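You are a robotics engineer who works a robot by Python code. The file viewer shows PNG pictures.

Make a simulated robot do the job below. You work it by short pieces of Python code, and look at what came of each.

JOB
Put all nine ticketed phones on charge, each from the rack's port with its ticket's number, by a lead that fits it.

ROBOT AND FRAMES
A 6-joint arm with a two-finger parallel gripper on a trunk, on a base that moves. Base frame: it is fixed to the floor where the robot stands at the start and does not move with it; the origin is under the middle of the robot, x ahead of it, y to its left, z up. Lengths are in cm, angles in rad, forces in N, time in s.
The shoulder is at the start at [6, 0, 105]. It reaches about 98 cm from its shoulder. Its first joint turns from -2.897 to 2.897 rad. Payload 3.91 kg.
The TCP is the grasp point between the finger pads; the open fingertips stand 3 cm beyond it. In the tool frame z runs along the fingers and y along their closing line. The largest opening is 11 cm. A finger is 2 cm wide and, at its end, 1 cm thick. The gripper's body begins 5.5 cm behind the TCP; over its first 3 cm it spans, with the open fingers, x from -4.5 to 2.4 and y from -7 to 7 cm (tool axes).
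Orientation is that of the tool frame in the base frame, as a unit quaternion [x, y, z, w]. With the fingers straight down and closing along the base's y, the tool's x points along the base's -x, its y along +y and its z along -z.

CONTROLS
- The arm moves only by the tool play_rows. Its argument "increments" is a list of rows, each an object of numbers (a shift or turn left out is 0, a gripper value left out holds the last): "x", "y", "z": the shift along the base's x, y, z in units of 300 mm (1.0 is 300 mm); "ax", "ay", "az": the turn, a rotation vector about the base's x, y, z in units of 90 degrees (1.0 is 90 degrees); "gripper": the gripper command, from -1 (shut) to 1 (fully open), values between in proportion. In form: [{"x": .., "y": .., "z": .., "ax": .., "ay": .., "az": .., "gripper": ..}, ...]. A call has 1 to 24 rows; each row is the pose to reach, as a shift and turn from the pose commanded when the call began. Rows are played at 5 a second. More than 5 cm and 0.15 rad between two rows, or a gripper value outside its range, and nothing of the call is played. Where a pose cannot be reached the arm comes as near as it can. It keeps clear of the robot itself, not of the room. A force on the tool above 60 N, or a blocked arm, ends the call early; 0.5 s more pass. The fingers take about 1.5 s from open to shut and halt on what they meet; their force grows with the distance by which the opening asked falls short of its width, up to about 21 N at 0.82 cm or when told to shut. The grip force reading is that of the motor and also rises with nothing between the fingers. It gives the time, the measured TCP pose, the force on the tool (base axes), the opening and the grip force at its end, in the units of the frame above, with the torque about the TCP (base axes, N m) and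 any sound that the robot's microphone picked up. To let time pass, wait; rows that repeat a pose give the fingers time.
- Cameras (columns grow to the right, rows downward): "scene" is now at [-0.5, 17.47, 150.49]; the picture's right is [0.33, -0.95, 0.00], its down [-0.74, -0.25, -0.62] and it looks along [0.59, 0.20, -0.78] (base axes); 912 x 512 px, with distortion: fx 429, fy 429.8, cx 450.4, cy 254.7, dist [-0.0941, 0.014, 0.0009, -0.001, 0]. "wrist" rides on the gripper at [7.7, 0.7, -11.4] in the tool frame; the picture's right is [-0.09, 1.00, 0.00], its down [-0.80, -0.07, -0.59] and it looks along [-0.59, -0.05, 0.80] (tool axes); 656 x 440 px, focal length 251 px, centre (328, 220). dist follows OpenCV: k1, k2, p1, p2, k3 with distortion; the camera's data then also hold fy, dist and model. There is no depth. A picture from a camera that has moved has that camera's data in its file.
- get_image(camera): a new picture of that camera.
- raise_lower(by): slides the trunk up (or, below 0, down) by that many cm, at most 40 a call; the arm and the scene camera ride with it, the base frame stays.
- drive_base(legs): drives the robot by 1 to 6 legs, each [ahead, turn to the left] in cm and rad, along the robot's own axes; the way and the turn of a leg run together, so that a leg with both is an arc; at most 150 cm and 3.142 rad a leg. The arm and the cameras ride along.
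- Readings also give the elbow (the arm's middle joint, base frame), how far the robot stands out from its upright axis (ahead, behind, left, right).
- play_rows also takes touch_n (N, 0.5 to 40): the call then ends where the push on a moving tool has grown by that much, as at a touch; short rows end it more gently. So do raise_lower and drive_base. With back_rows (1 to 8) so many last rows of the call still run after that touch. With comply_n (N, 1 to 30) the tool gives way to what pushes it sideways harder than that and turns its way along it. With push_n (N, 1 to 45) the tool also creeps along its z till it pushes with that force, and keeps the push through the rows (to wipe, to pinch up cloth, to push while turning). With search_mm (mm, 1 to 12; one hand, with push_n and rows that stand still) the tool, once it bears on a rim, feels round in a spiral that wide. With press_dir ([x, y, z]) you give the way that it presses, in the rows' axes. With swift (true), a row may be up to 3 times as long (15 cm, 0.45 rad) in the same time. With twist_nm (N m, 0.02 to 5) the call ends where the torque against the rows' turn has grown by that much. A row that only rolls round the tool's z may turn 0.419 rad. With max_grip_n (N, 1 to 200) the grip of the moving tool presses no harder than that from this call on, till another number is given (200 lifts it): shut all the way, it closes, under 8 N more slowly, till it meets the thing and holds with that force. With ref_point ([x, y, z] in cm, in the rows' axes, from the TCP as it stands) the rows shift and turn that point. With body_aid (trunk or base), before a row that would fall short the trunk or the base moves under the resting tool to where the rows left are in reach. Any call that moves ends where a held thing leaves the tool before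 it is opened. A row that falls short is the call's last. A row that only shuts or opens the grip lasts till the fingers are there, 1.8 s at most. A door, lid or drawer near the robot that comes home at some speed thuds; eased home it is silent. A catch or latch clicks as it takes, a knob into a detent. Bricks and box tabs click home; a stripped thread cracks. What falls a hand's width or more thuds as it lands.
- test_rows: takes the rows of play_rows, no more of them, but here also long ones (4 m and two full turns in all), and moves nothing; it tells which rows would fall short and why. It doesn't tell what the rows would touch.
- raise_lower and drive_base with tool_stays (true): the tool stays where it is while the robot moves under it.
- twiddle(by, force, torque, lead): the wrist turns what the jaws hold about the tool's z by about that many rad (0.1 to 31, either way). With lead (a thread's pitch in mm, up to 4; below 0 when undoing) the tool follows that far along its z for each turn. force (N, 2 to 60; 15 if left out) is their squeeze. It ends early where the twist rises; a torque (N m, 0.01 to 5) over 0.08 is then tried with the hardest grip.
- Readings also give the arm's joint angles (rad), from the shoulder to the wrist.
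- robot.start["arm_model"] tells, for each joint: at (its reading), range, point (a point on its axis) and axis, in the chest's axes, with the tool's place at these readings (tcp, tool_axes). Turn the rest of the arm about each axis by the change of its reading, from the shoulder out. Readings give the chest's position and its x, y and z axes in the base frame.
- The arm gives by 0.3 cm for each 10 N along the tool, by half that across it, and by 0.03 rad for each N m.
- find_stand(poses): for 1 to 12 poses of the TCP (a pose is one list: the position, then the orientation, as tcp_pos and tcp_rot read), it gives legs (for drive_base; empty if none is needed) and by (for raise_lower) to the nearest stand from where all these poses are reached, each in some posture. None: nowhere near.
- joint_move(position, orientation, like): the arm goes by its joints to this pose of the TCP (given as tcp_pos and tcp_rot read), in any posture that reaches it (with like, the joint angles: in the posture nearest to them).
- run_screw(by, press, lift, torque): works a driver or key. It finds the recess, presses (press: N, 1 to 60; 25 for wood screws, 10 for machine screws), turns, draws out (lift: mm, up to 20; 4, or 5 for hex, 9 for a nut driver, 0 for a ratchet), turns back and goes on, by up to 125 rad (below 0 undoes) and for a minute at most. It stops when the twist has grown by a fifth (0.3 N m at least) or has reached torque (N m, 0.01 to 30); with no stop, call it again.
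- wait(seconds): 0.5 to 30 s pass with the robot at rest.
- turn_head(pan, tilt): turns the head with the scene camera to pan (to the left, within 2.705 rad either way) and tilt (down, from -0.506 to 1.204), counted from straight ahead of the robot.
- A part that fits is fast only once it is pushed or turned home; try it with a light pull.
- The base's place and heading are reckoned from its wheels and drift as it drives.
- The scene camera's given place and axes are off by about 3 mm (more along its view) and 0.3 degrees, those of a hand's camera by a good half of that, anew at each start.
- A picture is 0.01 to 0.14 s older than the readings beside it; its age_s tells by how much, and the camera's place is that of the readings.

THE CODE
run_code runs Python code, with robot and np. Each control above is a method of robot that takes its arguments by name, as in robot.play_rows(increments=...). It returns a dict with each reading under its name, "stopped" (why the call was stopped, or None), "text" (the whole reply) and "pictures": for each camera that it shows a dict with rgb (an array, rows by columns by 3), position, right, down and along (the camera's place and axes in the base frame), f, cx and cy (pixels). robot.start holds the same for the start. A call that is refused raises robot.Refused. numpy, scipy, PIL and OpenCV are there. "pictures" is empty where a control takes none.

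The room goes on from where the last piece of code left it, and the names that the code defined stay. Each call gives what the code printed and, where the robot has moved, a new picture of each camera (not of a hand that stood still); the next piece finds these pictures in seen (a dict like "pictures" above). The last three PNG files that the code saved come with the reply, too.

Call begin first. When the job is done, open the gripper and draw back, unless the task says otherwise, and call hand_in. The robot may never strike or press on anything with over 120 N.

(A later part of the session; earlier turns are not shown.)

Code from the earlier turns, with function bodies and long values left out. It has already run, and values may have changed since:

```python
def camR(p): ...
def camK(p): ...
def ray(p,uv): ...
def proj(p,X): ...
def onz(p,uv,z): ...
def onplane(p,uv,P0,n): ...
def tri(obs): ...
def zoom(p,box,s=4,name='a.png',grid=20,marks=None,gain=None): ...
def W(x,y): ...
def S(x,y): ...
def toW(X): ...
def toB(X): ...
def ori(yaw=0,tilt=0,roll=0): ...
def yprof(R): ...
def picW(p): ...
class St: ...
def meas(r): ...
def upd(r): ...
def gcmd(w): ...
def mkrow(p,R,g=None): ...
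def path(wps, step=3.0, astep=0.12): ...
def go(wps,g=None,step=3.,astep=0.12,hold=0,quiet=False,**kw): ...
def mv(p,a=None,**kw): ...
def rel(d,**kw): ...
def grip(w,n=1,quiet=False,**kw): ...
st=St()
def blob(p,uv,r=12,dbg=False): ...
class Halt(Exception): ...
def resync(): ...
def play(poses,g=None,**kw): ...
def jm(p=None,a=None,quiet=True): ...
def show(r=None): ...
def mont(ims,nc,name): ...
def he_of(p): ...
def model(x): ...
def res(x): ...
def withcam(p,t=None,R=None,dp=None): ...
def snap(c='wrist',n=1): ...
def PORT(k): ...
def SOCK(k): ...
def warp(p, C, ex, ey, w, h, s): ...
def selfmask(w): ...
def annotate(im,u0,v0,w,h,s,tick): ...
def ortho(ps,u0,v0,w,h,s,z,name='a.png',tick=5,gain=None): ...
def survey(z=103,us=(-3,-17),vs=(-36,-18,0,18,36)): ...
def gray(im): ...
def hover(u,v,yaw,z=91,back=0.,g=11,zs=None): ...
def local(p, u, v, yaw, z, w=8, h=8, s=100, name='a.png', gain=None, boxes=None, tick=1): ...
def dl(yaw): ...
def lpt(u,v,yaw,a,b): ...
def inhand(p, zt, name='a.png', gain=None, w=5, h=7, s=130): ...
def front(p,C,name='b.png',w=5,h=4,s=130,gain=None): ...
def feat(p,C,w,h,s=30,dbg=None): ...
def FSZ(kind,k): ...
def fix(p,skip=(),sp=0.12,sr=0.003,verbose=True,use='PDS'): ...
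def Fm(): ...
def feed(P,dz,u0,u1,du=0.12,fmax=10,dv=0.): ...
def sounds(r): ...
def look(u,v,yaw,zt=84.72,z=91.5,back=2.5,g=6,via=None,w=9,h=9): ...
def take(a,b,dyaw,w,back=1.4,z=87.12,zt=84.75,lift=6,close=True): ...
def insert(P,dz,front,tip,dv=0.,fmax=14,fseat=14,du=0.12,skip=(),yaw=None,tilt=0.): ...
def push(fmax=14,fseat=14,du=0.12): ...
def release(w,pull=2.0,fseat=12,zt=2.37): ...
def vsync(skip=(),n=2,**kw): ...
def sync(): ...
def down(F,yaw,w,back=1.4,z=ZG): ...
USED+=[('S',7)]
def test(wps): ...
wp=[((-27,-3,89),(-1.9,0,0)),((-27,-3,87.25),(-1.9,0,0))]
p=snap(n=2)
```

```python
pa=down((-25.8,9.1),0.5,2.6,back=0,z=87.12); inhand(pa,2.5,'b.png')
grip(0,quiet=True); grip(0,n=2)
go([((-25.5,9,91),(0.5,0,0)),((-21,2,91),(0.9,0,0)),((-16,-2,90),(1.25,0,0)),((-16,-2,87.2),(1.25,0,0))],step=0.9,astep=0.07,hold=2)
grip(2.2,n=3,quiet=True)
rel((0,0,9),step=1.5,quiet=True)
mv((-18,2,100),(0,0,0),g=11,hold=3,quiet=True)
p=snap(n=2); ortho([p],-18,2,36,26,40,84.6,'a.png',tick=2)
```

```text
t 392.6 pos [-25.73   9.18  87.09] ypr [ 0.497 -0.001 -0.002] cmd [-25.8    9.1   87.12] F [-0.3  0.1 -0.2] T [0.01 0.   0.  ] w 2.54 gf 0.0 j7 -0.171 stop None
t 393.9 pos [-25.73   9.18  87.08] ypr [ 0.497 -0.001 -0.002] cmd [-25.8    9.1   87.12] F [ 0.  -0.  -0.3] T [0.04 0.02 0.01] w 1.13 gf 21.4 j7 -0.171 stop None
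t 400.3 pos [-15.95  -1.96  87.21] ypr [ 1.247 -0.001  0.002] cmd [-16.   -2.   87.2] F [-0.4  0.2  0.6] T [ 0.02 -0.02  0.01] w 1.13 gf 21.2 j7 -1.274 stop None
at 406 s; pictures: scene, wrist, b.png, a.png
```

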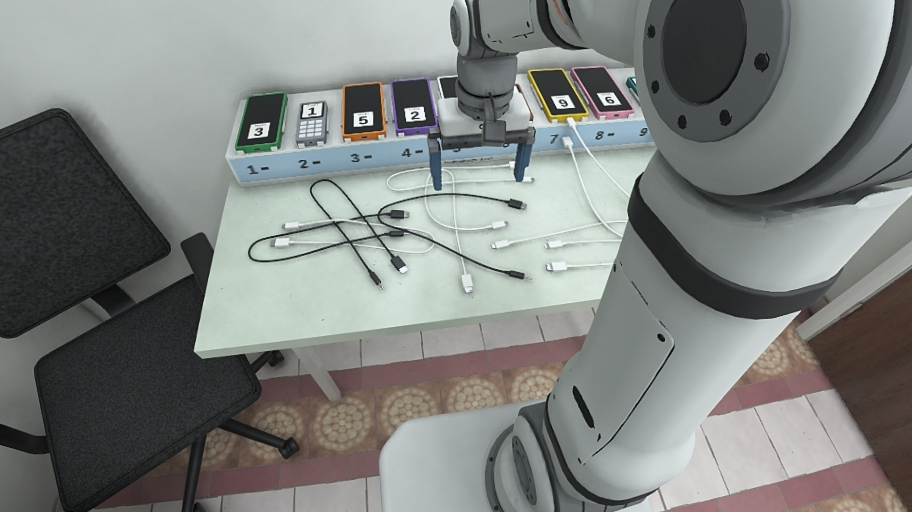

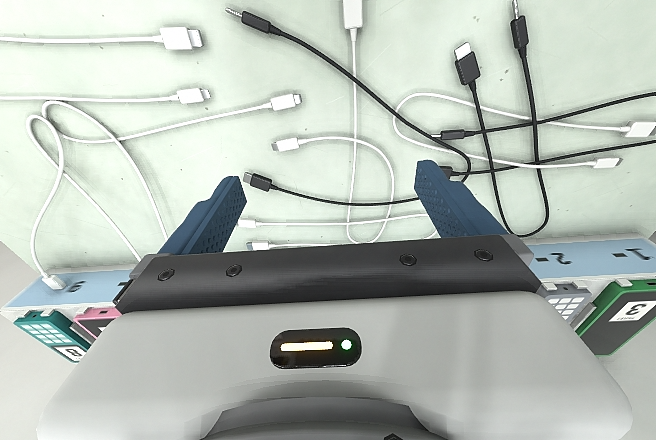

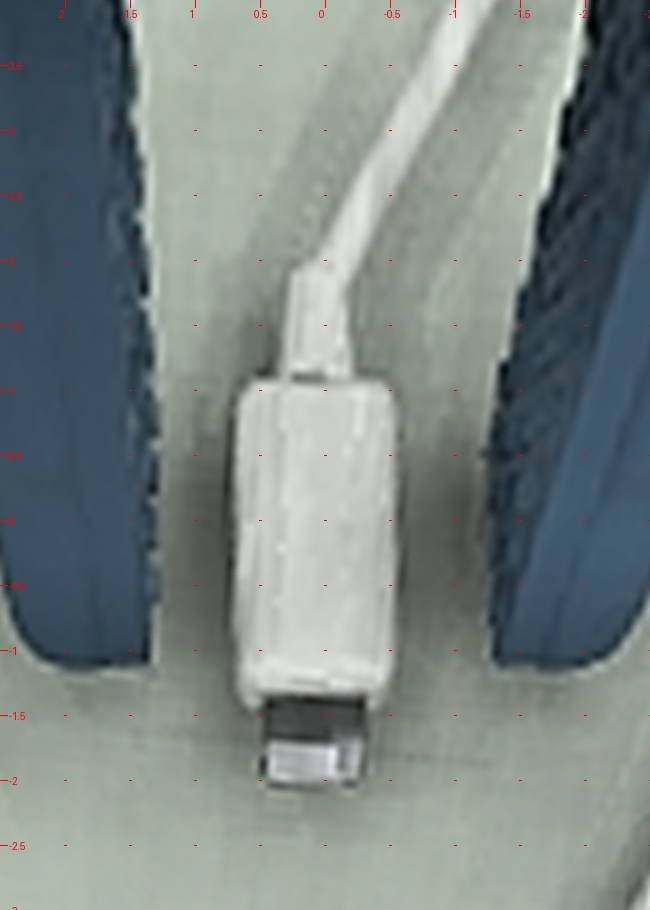

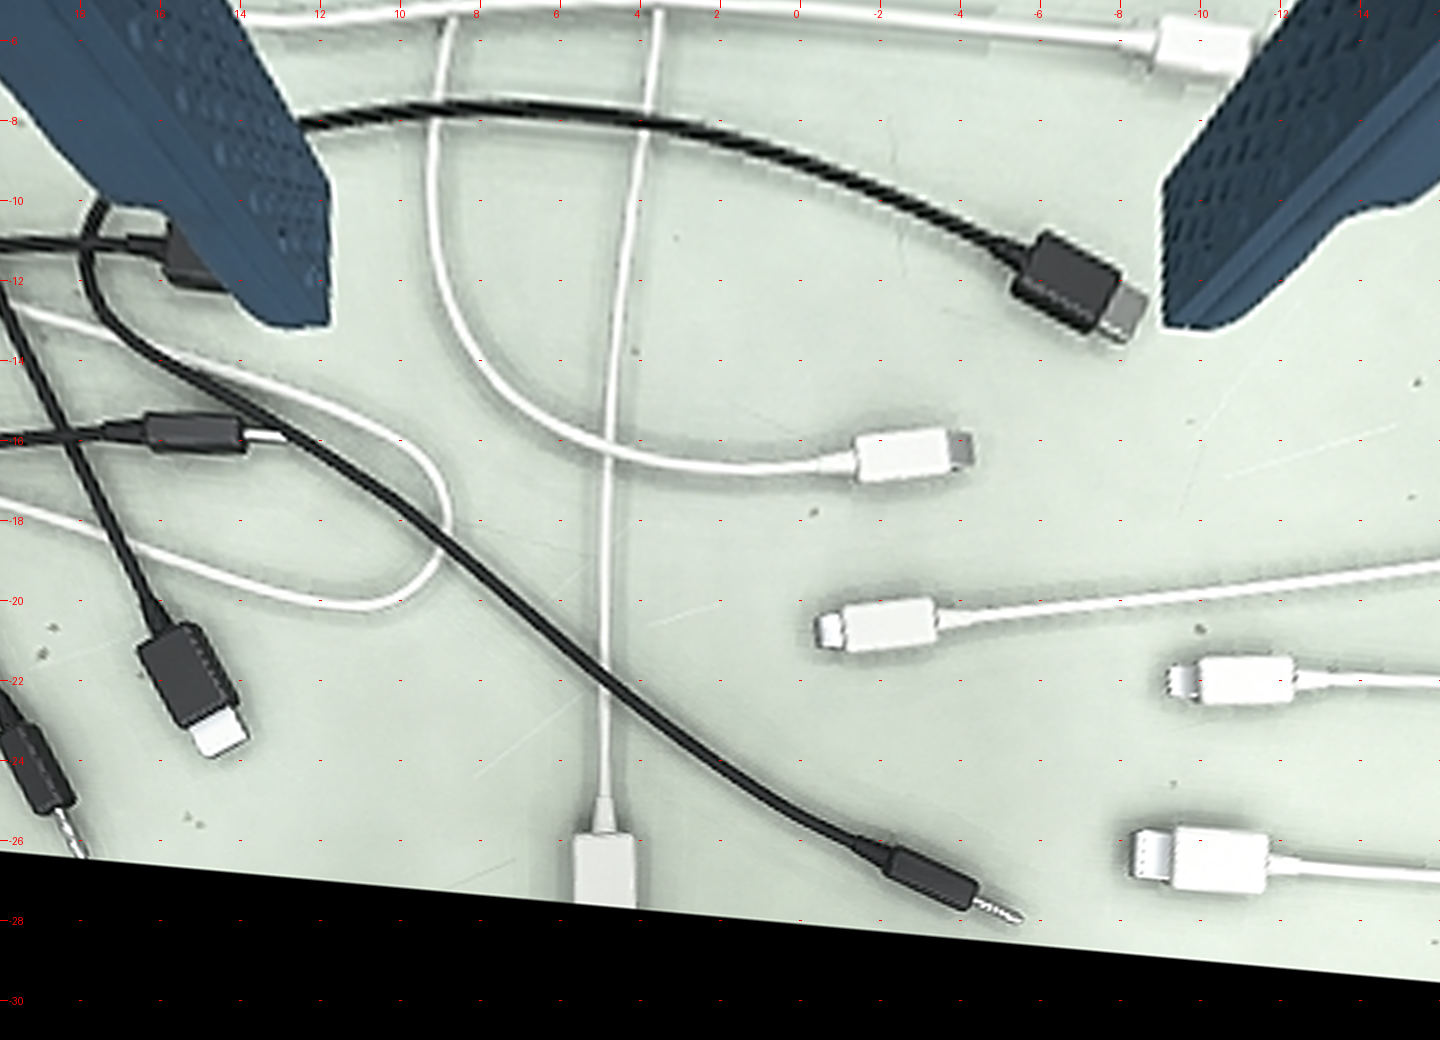

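```python
sync()
p=look(-26.9,-3.2,-1.95,zt=84.8,g=3,back=1.0)
```

```text
at 412 s; pictures: scene, wrist, a.png
```

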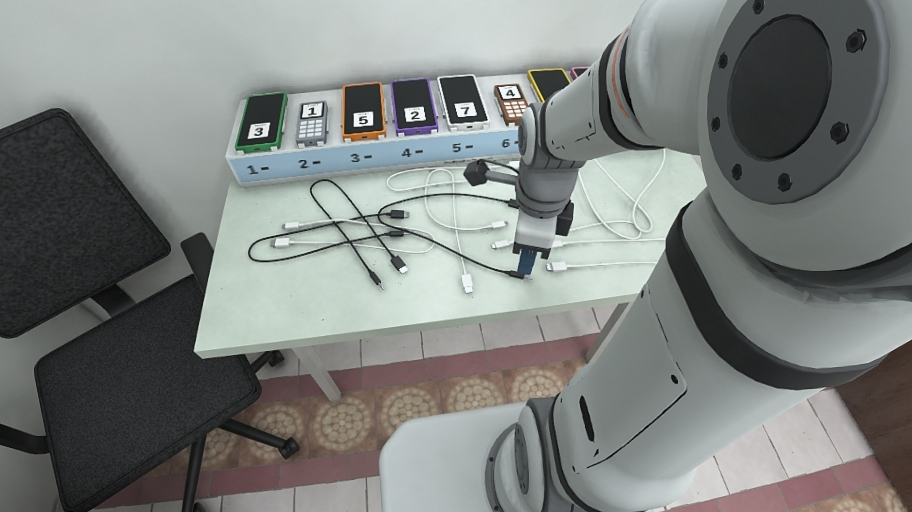

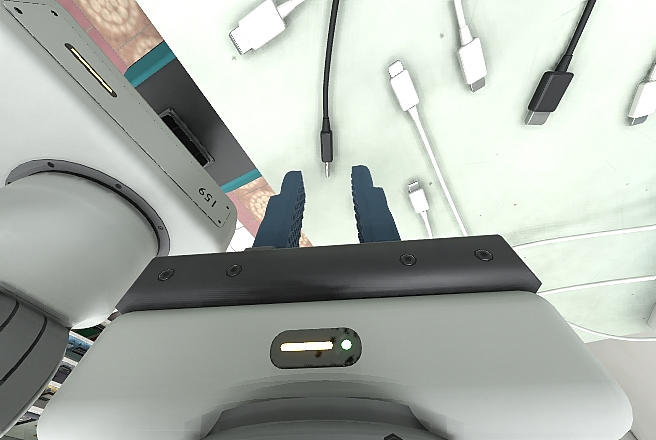

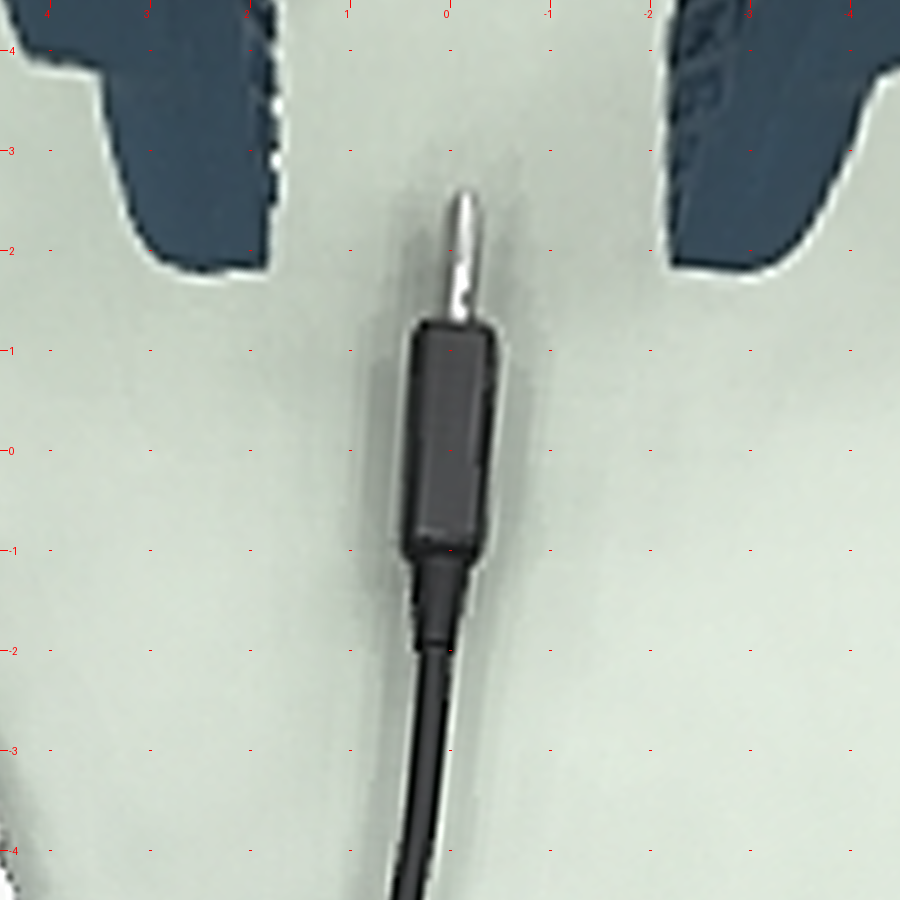

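```python
take(1.31,-0.07,-0.065,2.2,back=1.62,z=87.12,zt=84.83,lift=5)
go([((-24,-5,104),(-1.9,0,0)),((-22,-20,106),(-1.5,0,0))],step=1.3,astep=0.08,hold=3)
zoom(snap('scene'),(250,100,700,330),3,'b.png',0)
```

```text
t 416.3 pos [-26.7   -2.88  87.14] ypr [-2.015 -0.     0.   ] cmd [-26.75  -2.93  87.12] F [ 0.4 -0.3 -0. ] T [ 0.   -0.01 -0.02] w 2.2 gf 0.0 j7 1.953 stop None
t 417.6 pos [-26.7   -2.88  87.13] ypr [-2.015 -0.     0.   ] cmd [-26.75  -2.93  87.12] F [0.  0.1 0.5] T [-0.    0.01  0.01] w 0.8 gf 21.1 j7 1.953 stop None
t 419.1 pos [-26.74  -2.82  92.1 ] ypr [-2.015  0.002  0.001] cmd [-26.75  -2.93  92.12] F [-0.1  0.3  0.3] T [0. 0. 0.] w 0.8 gf 20.8 j7 1.953 stop None
t 424.4 pos [-21.92 -20.05 105.97] ypr [-1.503  0.004  0.002] cmd [-22. -20. 106.] F [-0.  -0.2 -0.2] T [-0.01 -0.    0.02] w 0.8 gf 21.2 j7 1.0 stop None
at 424 s; pictures: scene, wrist, a.png, b.png
```

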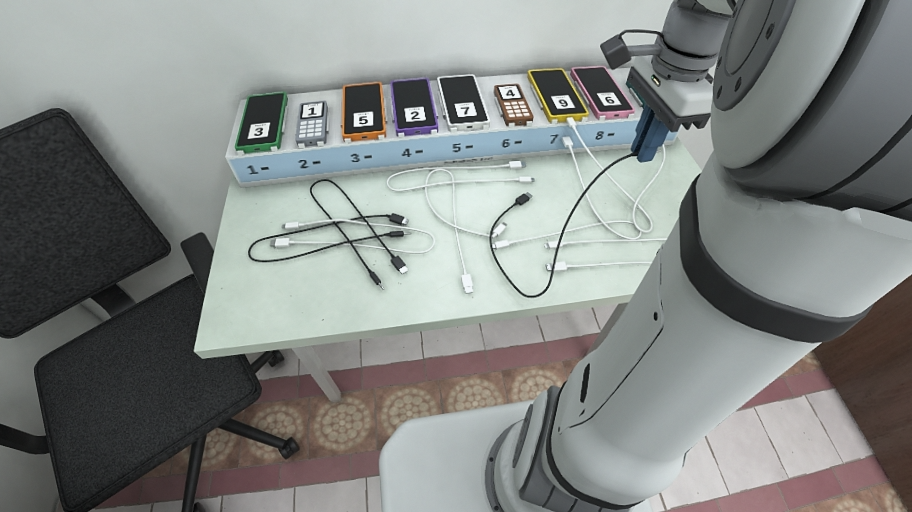

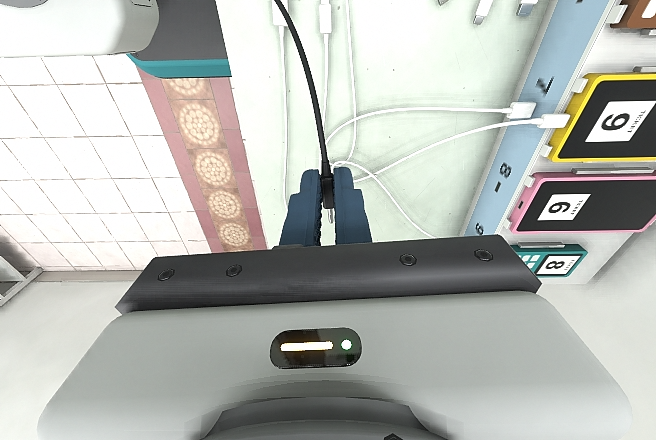

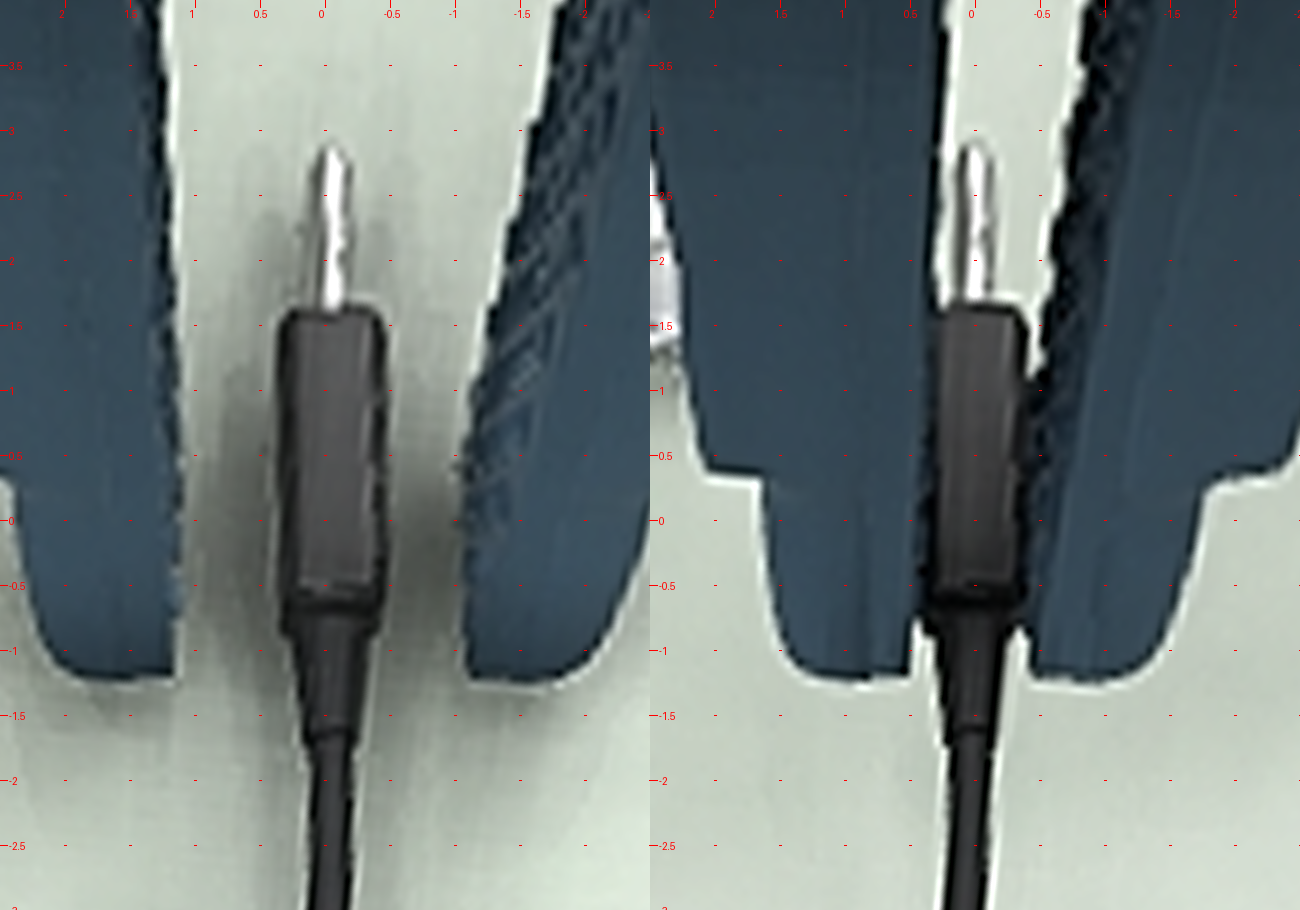

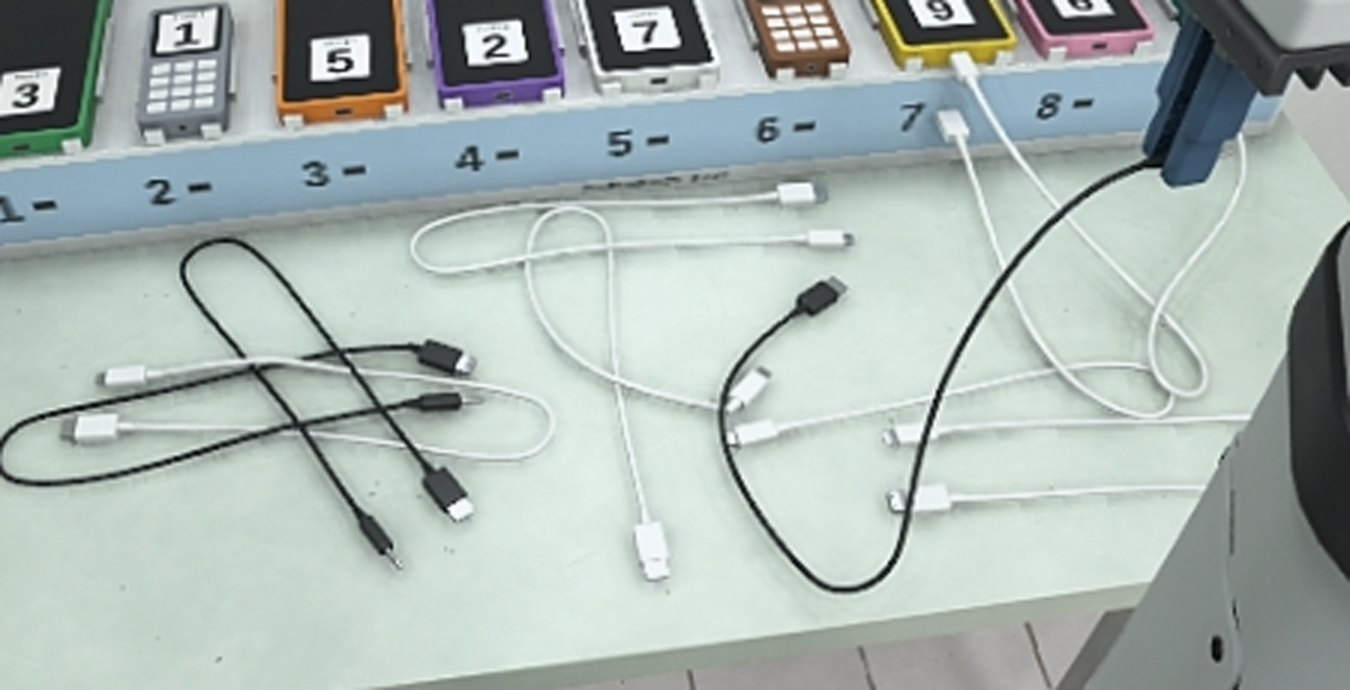

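```python
go([((-12,-34,105),(-0.7,0,0)),((-5.5,-38.8,98),(0,0,0))],step=1.3,astep=0.08,hold=2)
p=snap(n=2)
ok=insert(SOCK(9),2.66,1.65,1.4,fmax=9,fseat=11,du=0.1)
mont([inhand(q,2.29,None) for q in (p,st.q0,snap(n=2))],3,'a.png')
```

```text
t 429.8 pos [ -5.5  -38.81  97.99] ypr [ 0.    -0.003 -0.001] cmd [ -5.5 -38.8  98. ] F [ 0.2  0.2 -0.3] T [ 0.03  0.01 -0.01] w 0.8 gf 20.7 j7 -0.637 stop None
fix [-0.055 -0.024 -0.012] [0.002 0.002 0.004] D7(0.2,0.1) P8(-0.3,-0.1) D8(0.1,-0.3) S8(-0.7,-0.1) S9(0.3,0.3)
fix [ 0.001 -0.001  0.007] [0.002 0.001 0.004] D7(0.1,0.0) P8(-0.3,0.0) D8(0.2,-0.3) S8(-0.6,0.0) S9(0.2,0.2)
gap 1.55 meas 1.53 F [ 0.2  0.  -0.2] dv 0.00 dz 2.66 w 0.8
gap 1.45 meas 1.37 F [ 0.1  0.  -0. ] dv 0.00 dz 2.66 w 0.8
gap 1.35 meas 1.29 F [ 0.1  0.  -0.5] dv 0.00 dz 2.66 w 0.8
gap 1.25 meas 1.19 F [-0.2  0.2 -0.1] dv 0.00 dz 2.66 w 0.8
gap 1.15 meas 1.19 F [-0.2 -0.2 -0.3] dv 0.00 dz 2.66 w 0.8
gap 1.05 meas 0.92 F [-1.4  0.2  0.2] dv 0.00 dz 2.66 w 0.8
gap 0.95 meas 0.87 F [-2.   0.1  0.5] dv 0.00 dz 2.66 w 0.8
gap 0.85 meas 0.80 F [-3.7  0.8  0.8] dv 0.00 dz 2.66 w 0.8
gap 0.75 meas 0.75 F [-2.9 -0.9  0.9] dv 0.01 dz 2.68 w 0.8
gap 0.65 meas 0.70 F [-2.5  0.1 -0.7] dv -0.00 dz 2.69 w 0.8
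gap 0.55 meas 0.62 F [-4.2 -1.   0.3] dv -0.00 dz 2.68 w 0.8
gap 0.45 meas 0.54 F [-5.1  0.7  0.7] dv -0.01 dz 2.68 w 0.8
gap 0.35 meas 0.52 F [-6.  -0.9  0.7] dv -0.01 dz 2.68 w 0.8
gap 0.25 meas 0.41 F [-7.3 -0.6  0.4] dv -0.02 dz 2.68 w 0.8
gap 0.15 meas 0.36 F [-9.4 -0.1  1. ] dv -0.02 dz 2.68 w 0.8
at 446 s; pictures: scene, wrist, a.png
```

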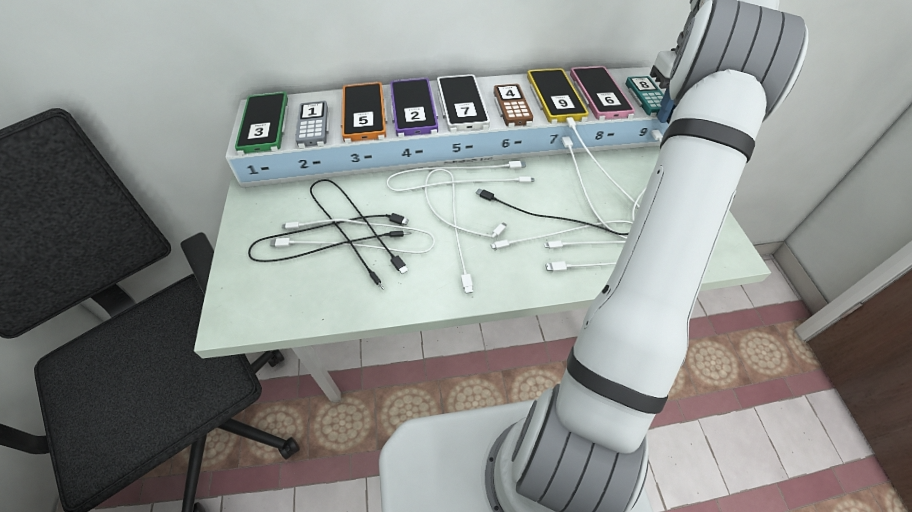

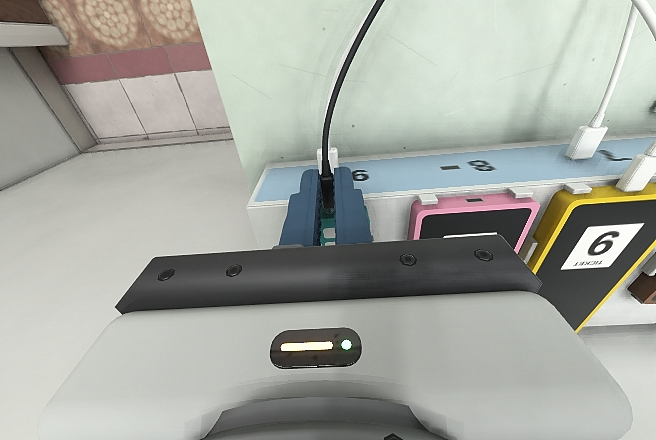

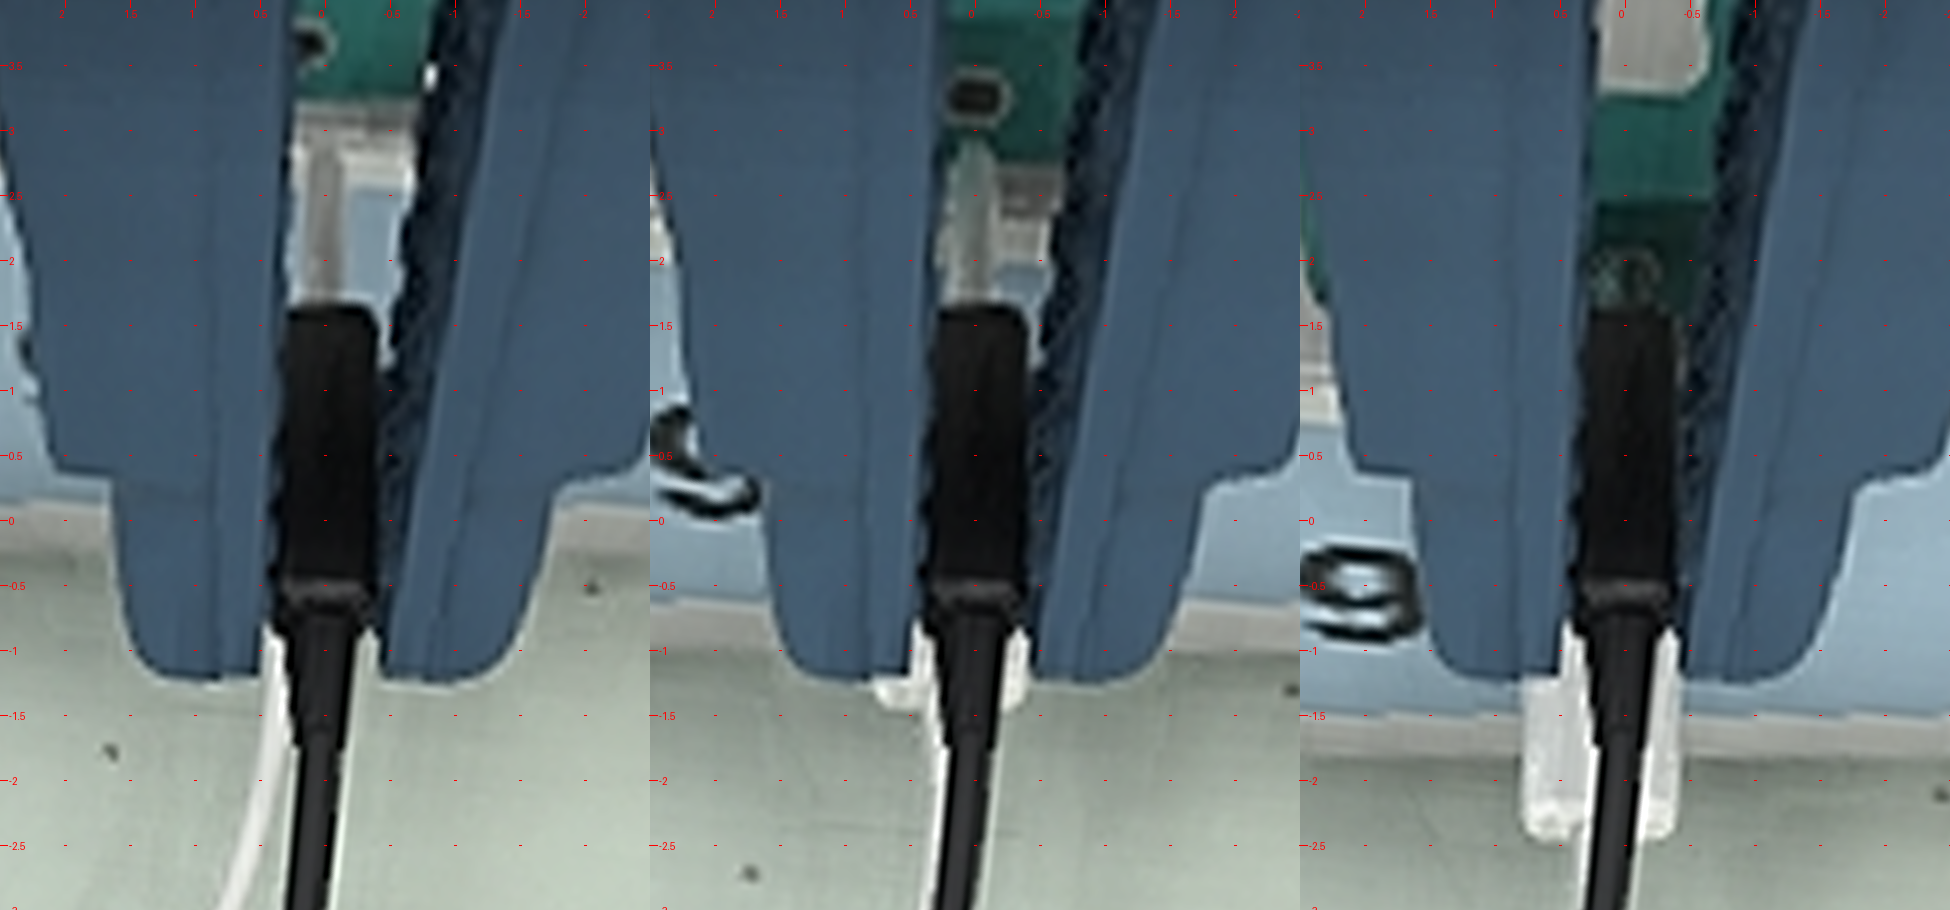

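```python
ok=push(14,12,0.1)
if ok and release(1.9,fseat=10,zt=2.29):
    USED+=[('S',9)]; sync()
    ps=survey(us=(-5,-21),vs=(-36,-18,0,18))
    ortho(ps,-15.5,-10,76,38,24,84.4,'a.png')
else: inhand(snap(n=2),2.29,'b.png')
```

```text
gap 0.05 meas 0.33 F [-10.6  -0.2   0.6] dv -0.02 dz 2.70 w 0.8
gap -0.05 meas 0.07 F [-8.1 -0.1 -0.1] dv -0.02 dz 2.70 w 0.8
gap -0.15 meas -0.12 F [-7.9 -0.4 -0.1] dv -0.02 dz 2.70 w 0.8 heard: snap
gap -0.25 meas -0.17 F [-8.1 -0.5  0.2] dv -0.02 dz 2.70 w 0.8
gap -0.35 meas -0.18 F [-11.6  -0.1   0.3] dv -0.02 dz 2.70 w 0.8
gap -0.45 meas -0.15 F [-14.1   0.9  -0. ] dv -0.02 dz 2.70 w 0.8
pull test held: True -0.30/-0.15/-11.8 -0.15/-0.14/-6.5 -0.00/-0.13/-1.2 0.05/-0.12/-0.7 0.10/-0.03/0.3 0.15/-0.03/0.1 0.20/-0.03/2.7 0.10/-0.03/0.1 -0.00/-0.03/-1.3 -0.10/-0.03/-3.9 -0.20/-0.04/-6.3 -0.30/-0.05/-9.2 -0.40/-0.05/-11.9 -0.28/-0.05/-9.7 -0.16/-0.04/-6.6 -0.04/-0.03/-1.4
t 469.2 pos [ -2.25 -38.72 103.06] ypr [ 0.    -0.003 -0.003] cmd [ -2.23 -38.81 103.  ] F [-0.3 -0.5 -0.1] T [-0.01  0.01  0.01] w 1.91 gf 0.1 j7 -0.607 stop None
at 483 s; pictures: scene, wrist, b.png, a.png
```

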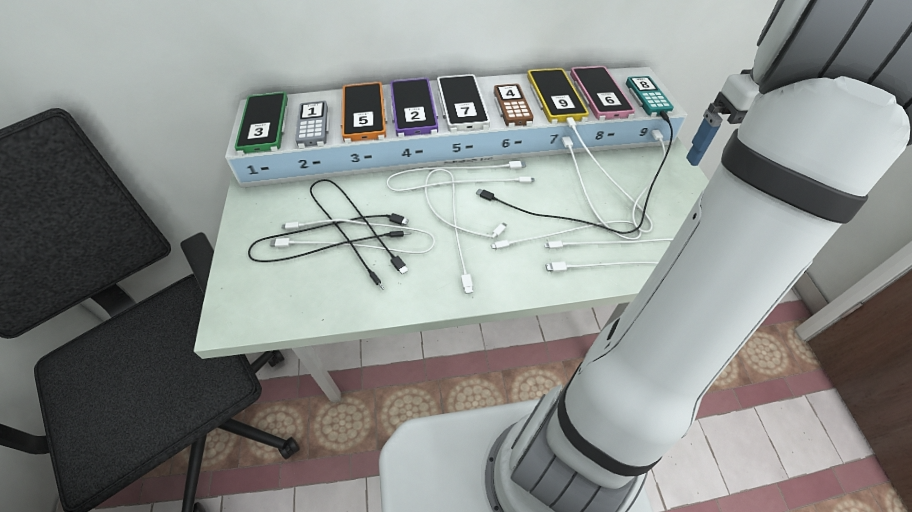

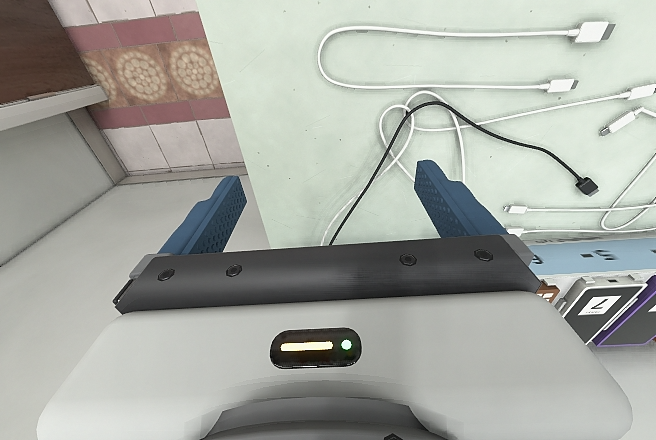

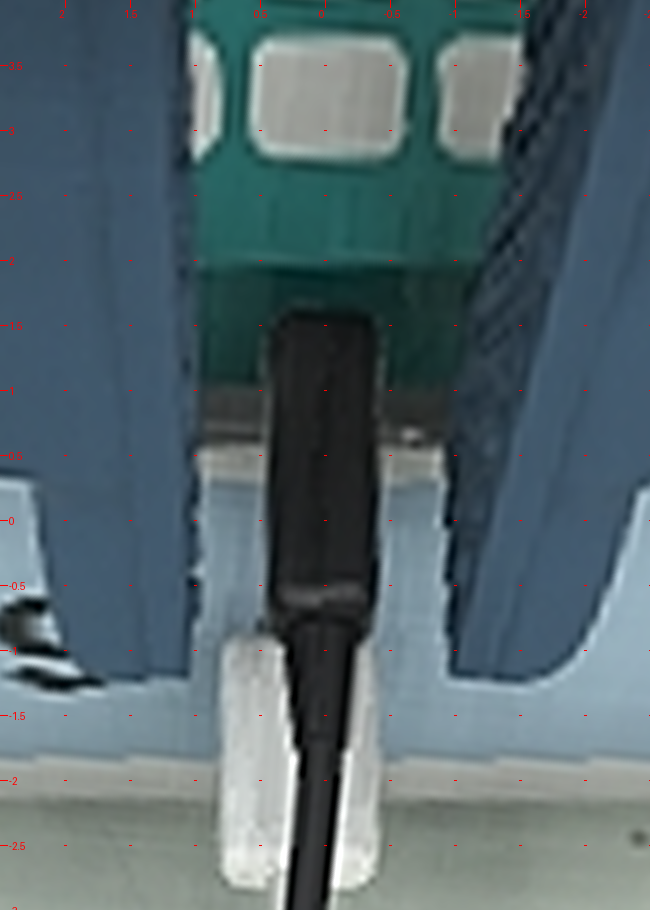

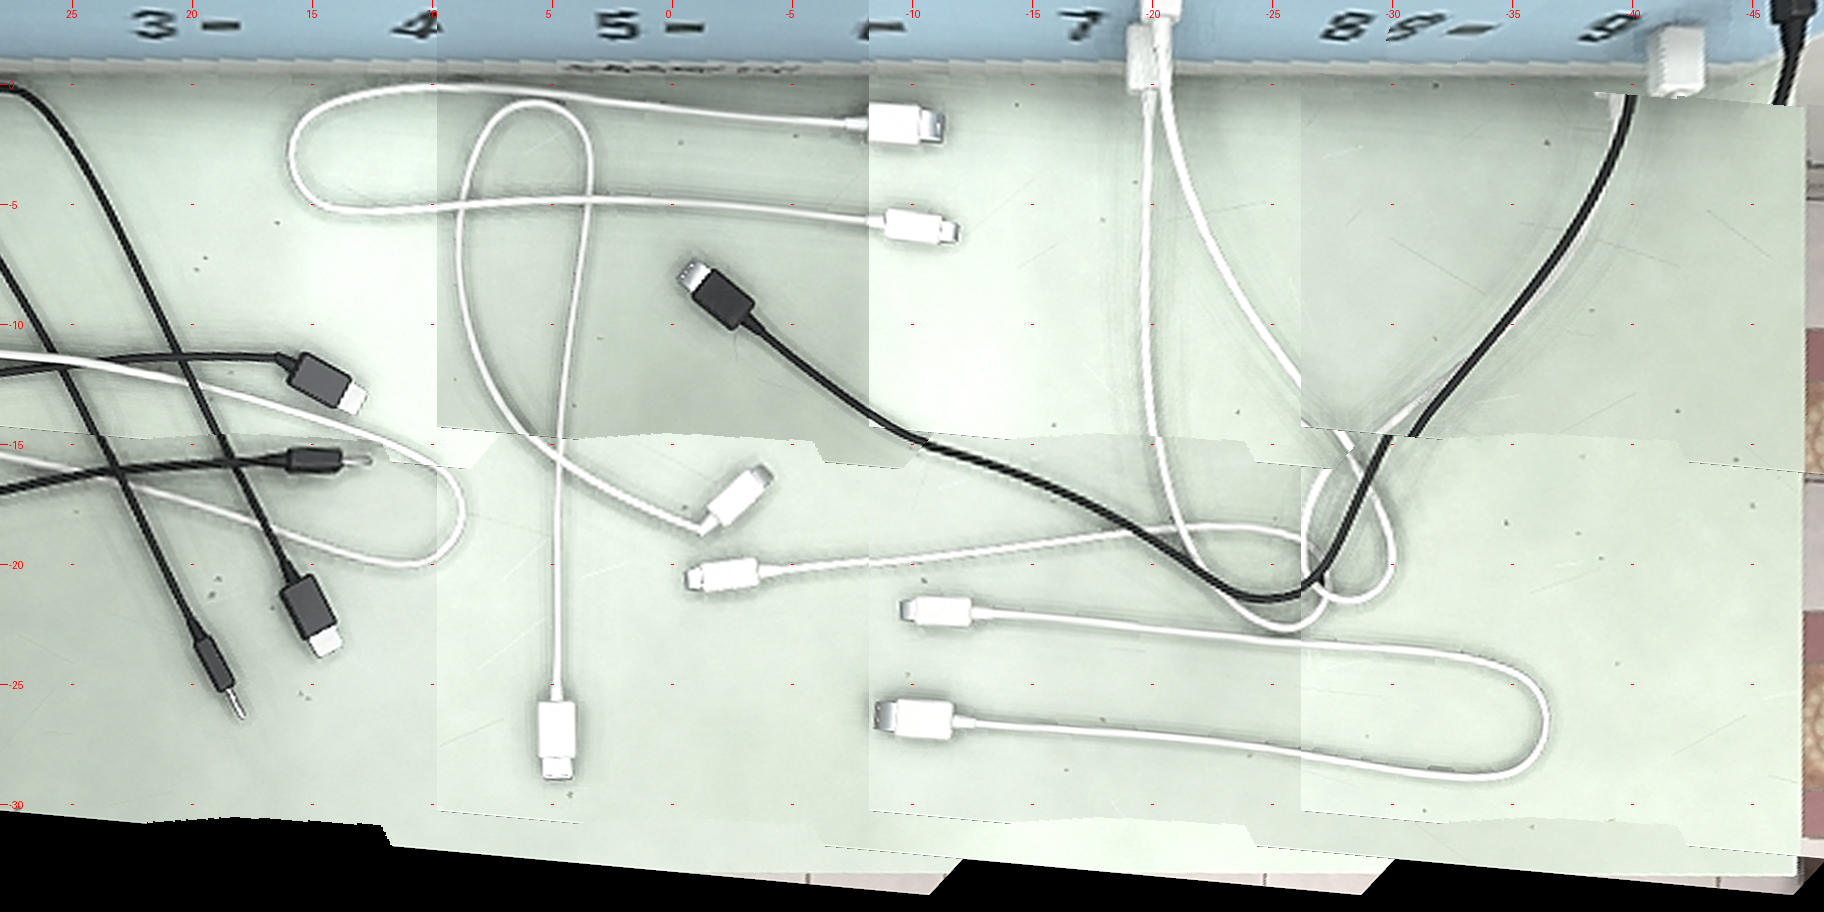

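```python
p=look(-8.9,-2.1,0.87,g=3,via=[((-12,-5,103),(0.5,0,0))],back=1.5)
```

```text
at 487 s; pictures: scene, wrist, a.png
```

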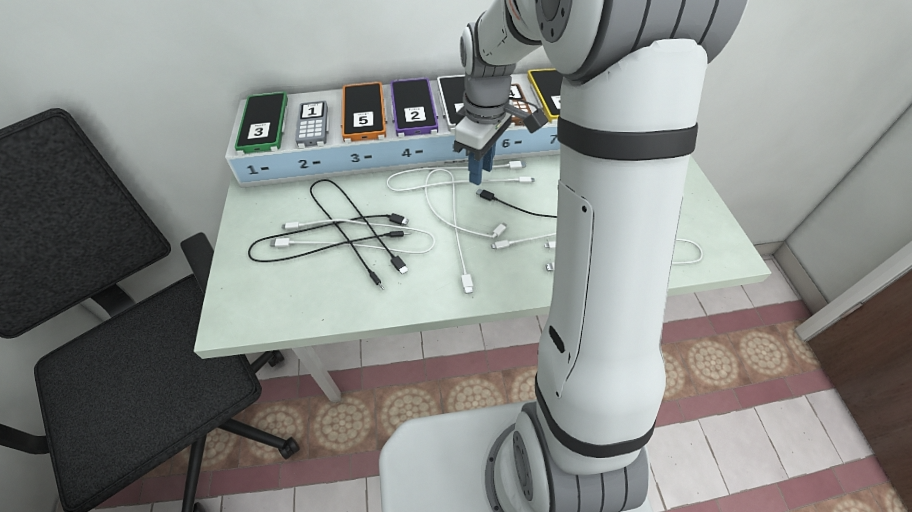

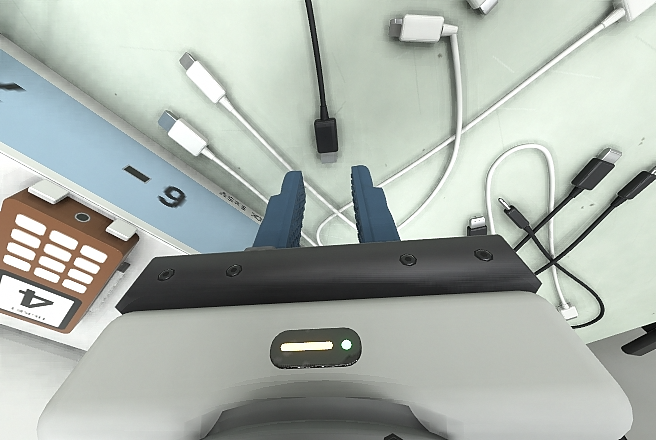

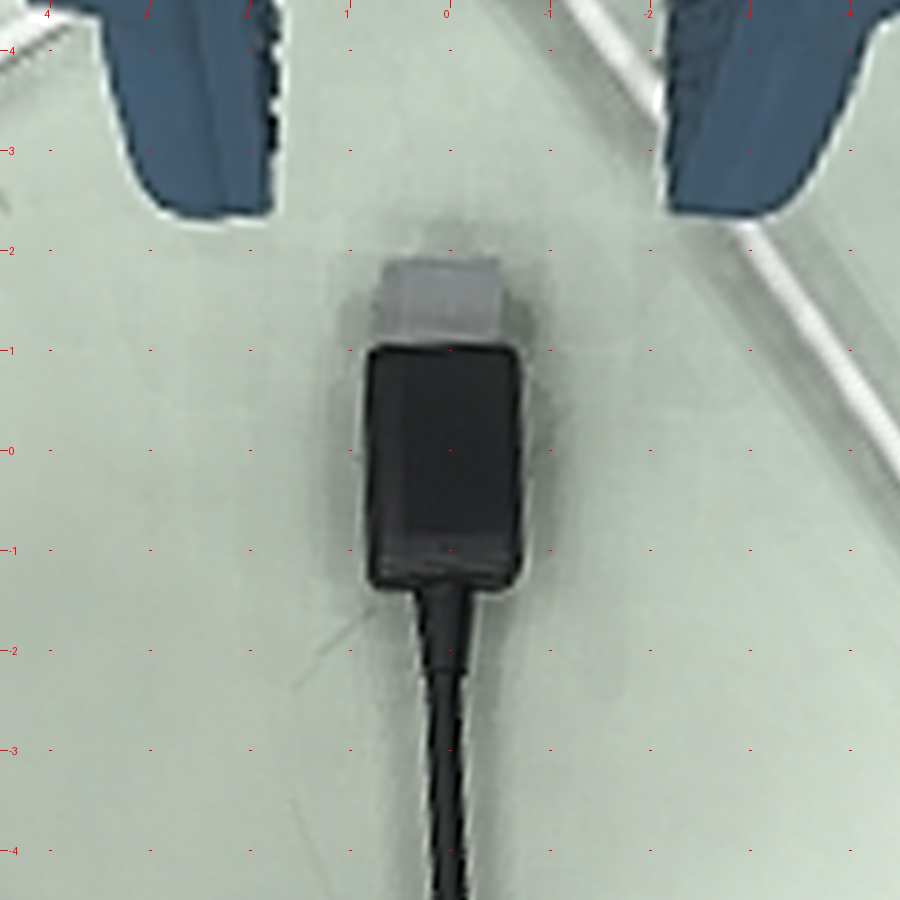

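```python
take(1.07,0.07,0.0,2.8)
go([((-7,-6,100),(0.7,0,0)),((-4.5,-20,100),(0.25,0,0)),((-4.2,-29.2,99),(0,0,0)),((-4.2,-29.2,92),(0,0,0))],step=1.3,astep=0.08,hold=2)
p=snap(n=2); inhand(p,2.37,'b.png')
```

```text
t 491.8 pos [-9.07 -2.26 87.06] ypr [ 0.867 -0.     0.   ] cmd [-9.17 -2.31 87.12] F [-0.1  0.1 -0.1] T [-0.01 -0.04 -0.02] w 2.77 gf 0.0 j7 -0.892 stop None
t 493.1 pos [-9.06 -2.27 87.04] ypr [ 0.867 -0.     0.   ] cmd [-9.17 -2.31 87.12] F [ 0.1  0.1 -0.2] T [ 0.01 -0.01  0.01] w 1.49 gf 21.0 j7 -0.892 stop None
t 494.8 pos [-9.   -2.35 92.99] ypr [ 0.867 -0.     0.   ] cmd [-9.17 -2.31 93.12] F [-0.3 -0.1  0.2] T [ 0.01 -0.01  0.01] w 1.49 gf 21.0 j7 -0.894 stop None
t 502.1 pos [ -4.32 -29.23  91.95] ypr [ 0.002 -0.001 -0.002] cmd [ -4.2 -29.2  92. ] F [-0.1  0.1 -0.2] T [-0.01 -0.02 -0.01] w 1.49 gf 20.7 j7 -0.497 stop None
at 502 s; pictures: scene, wrist, a.png, b.png
```

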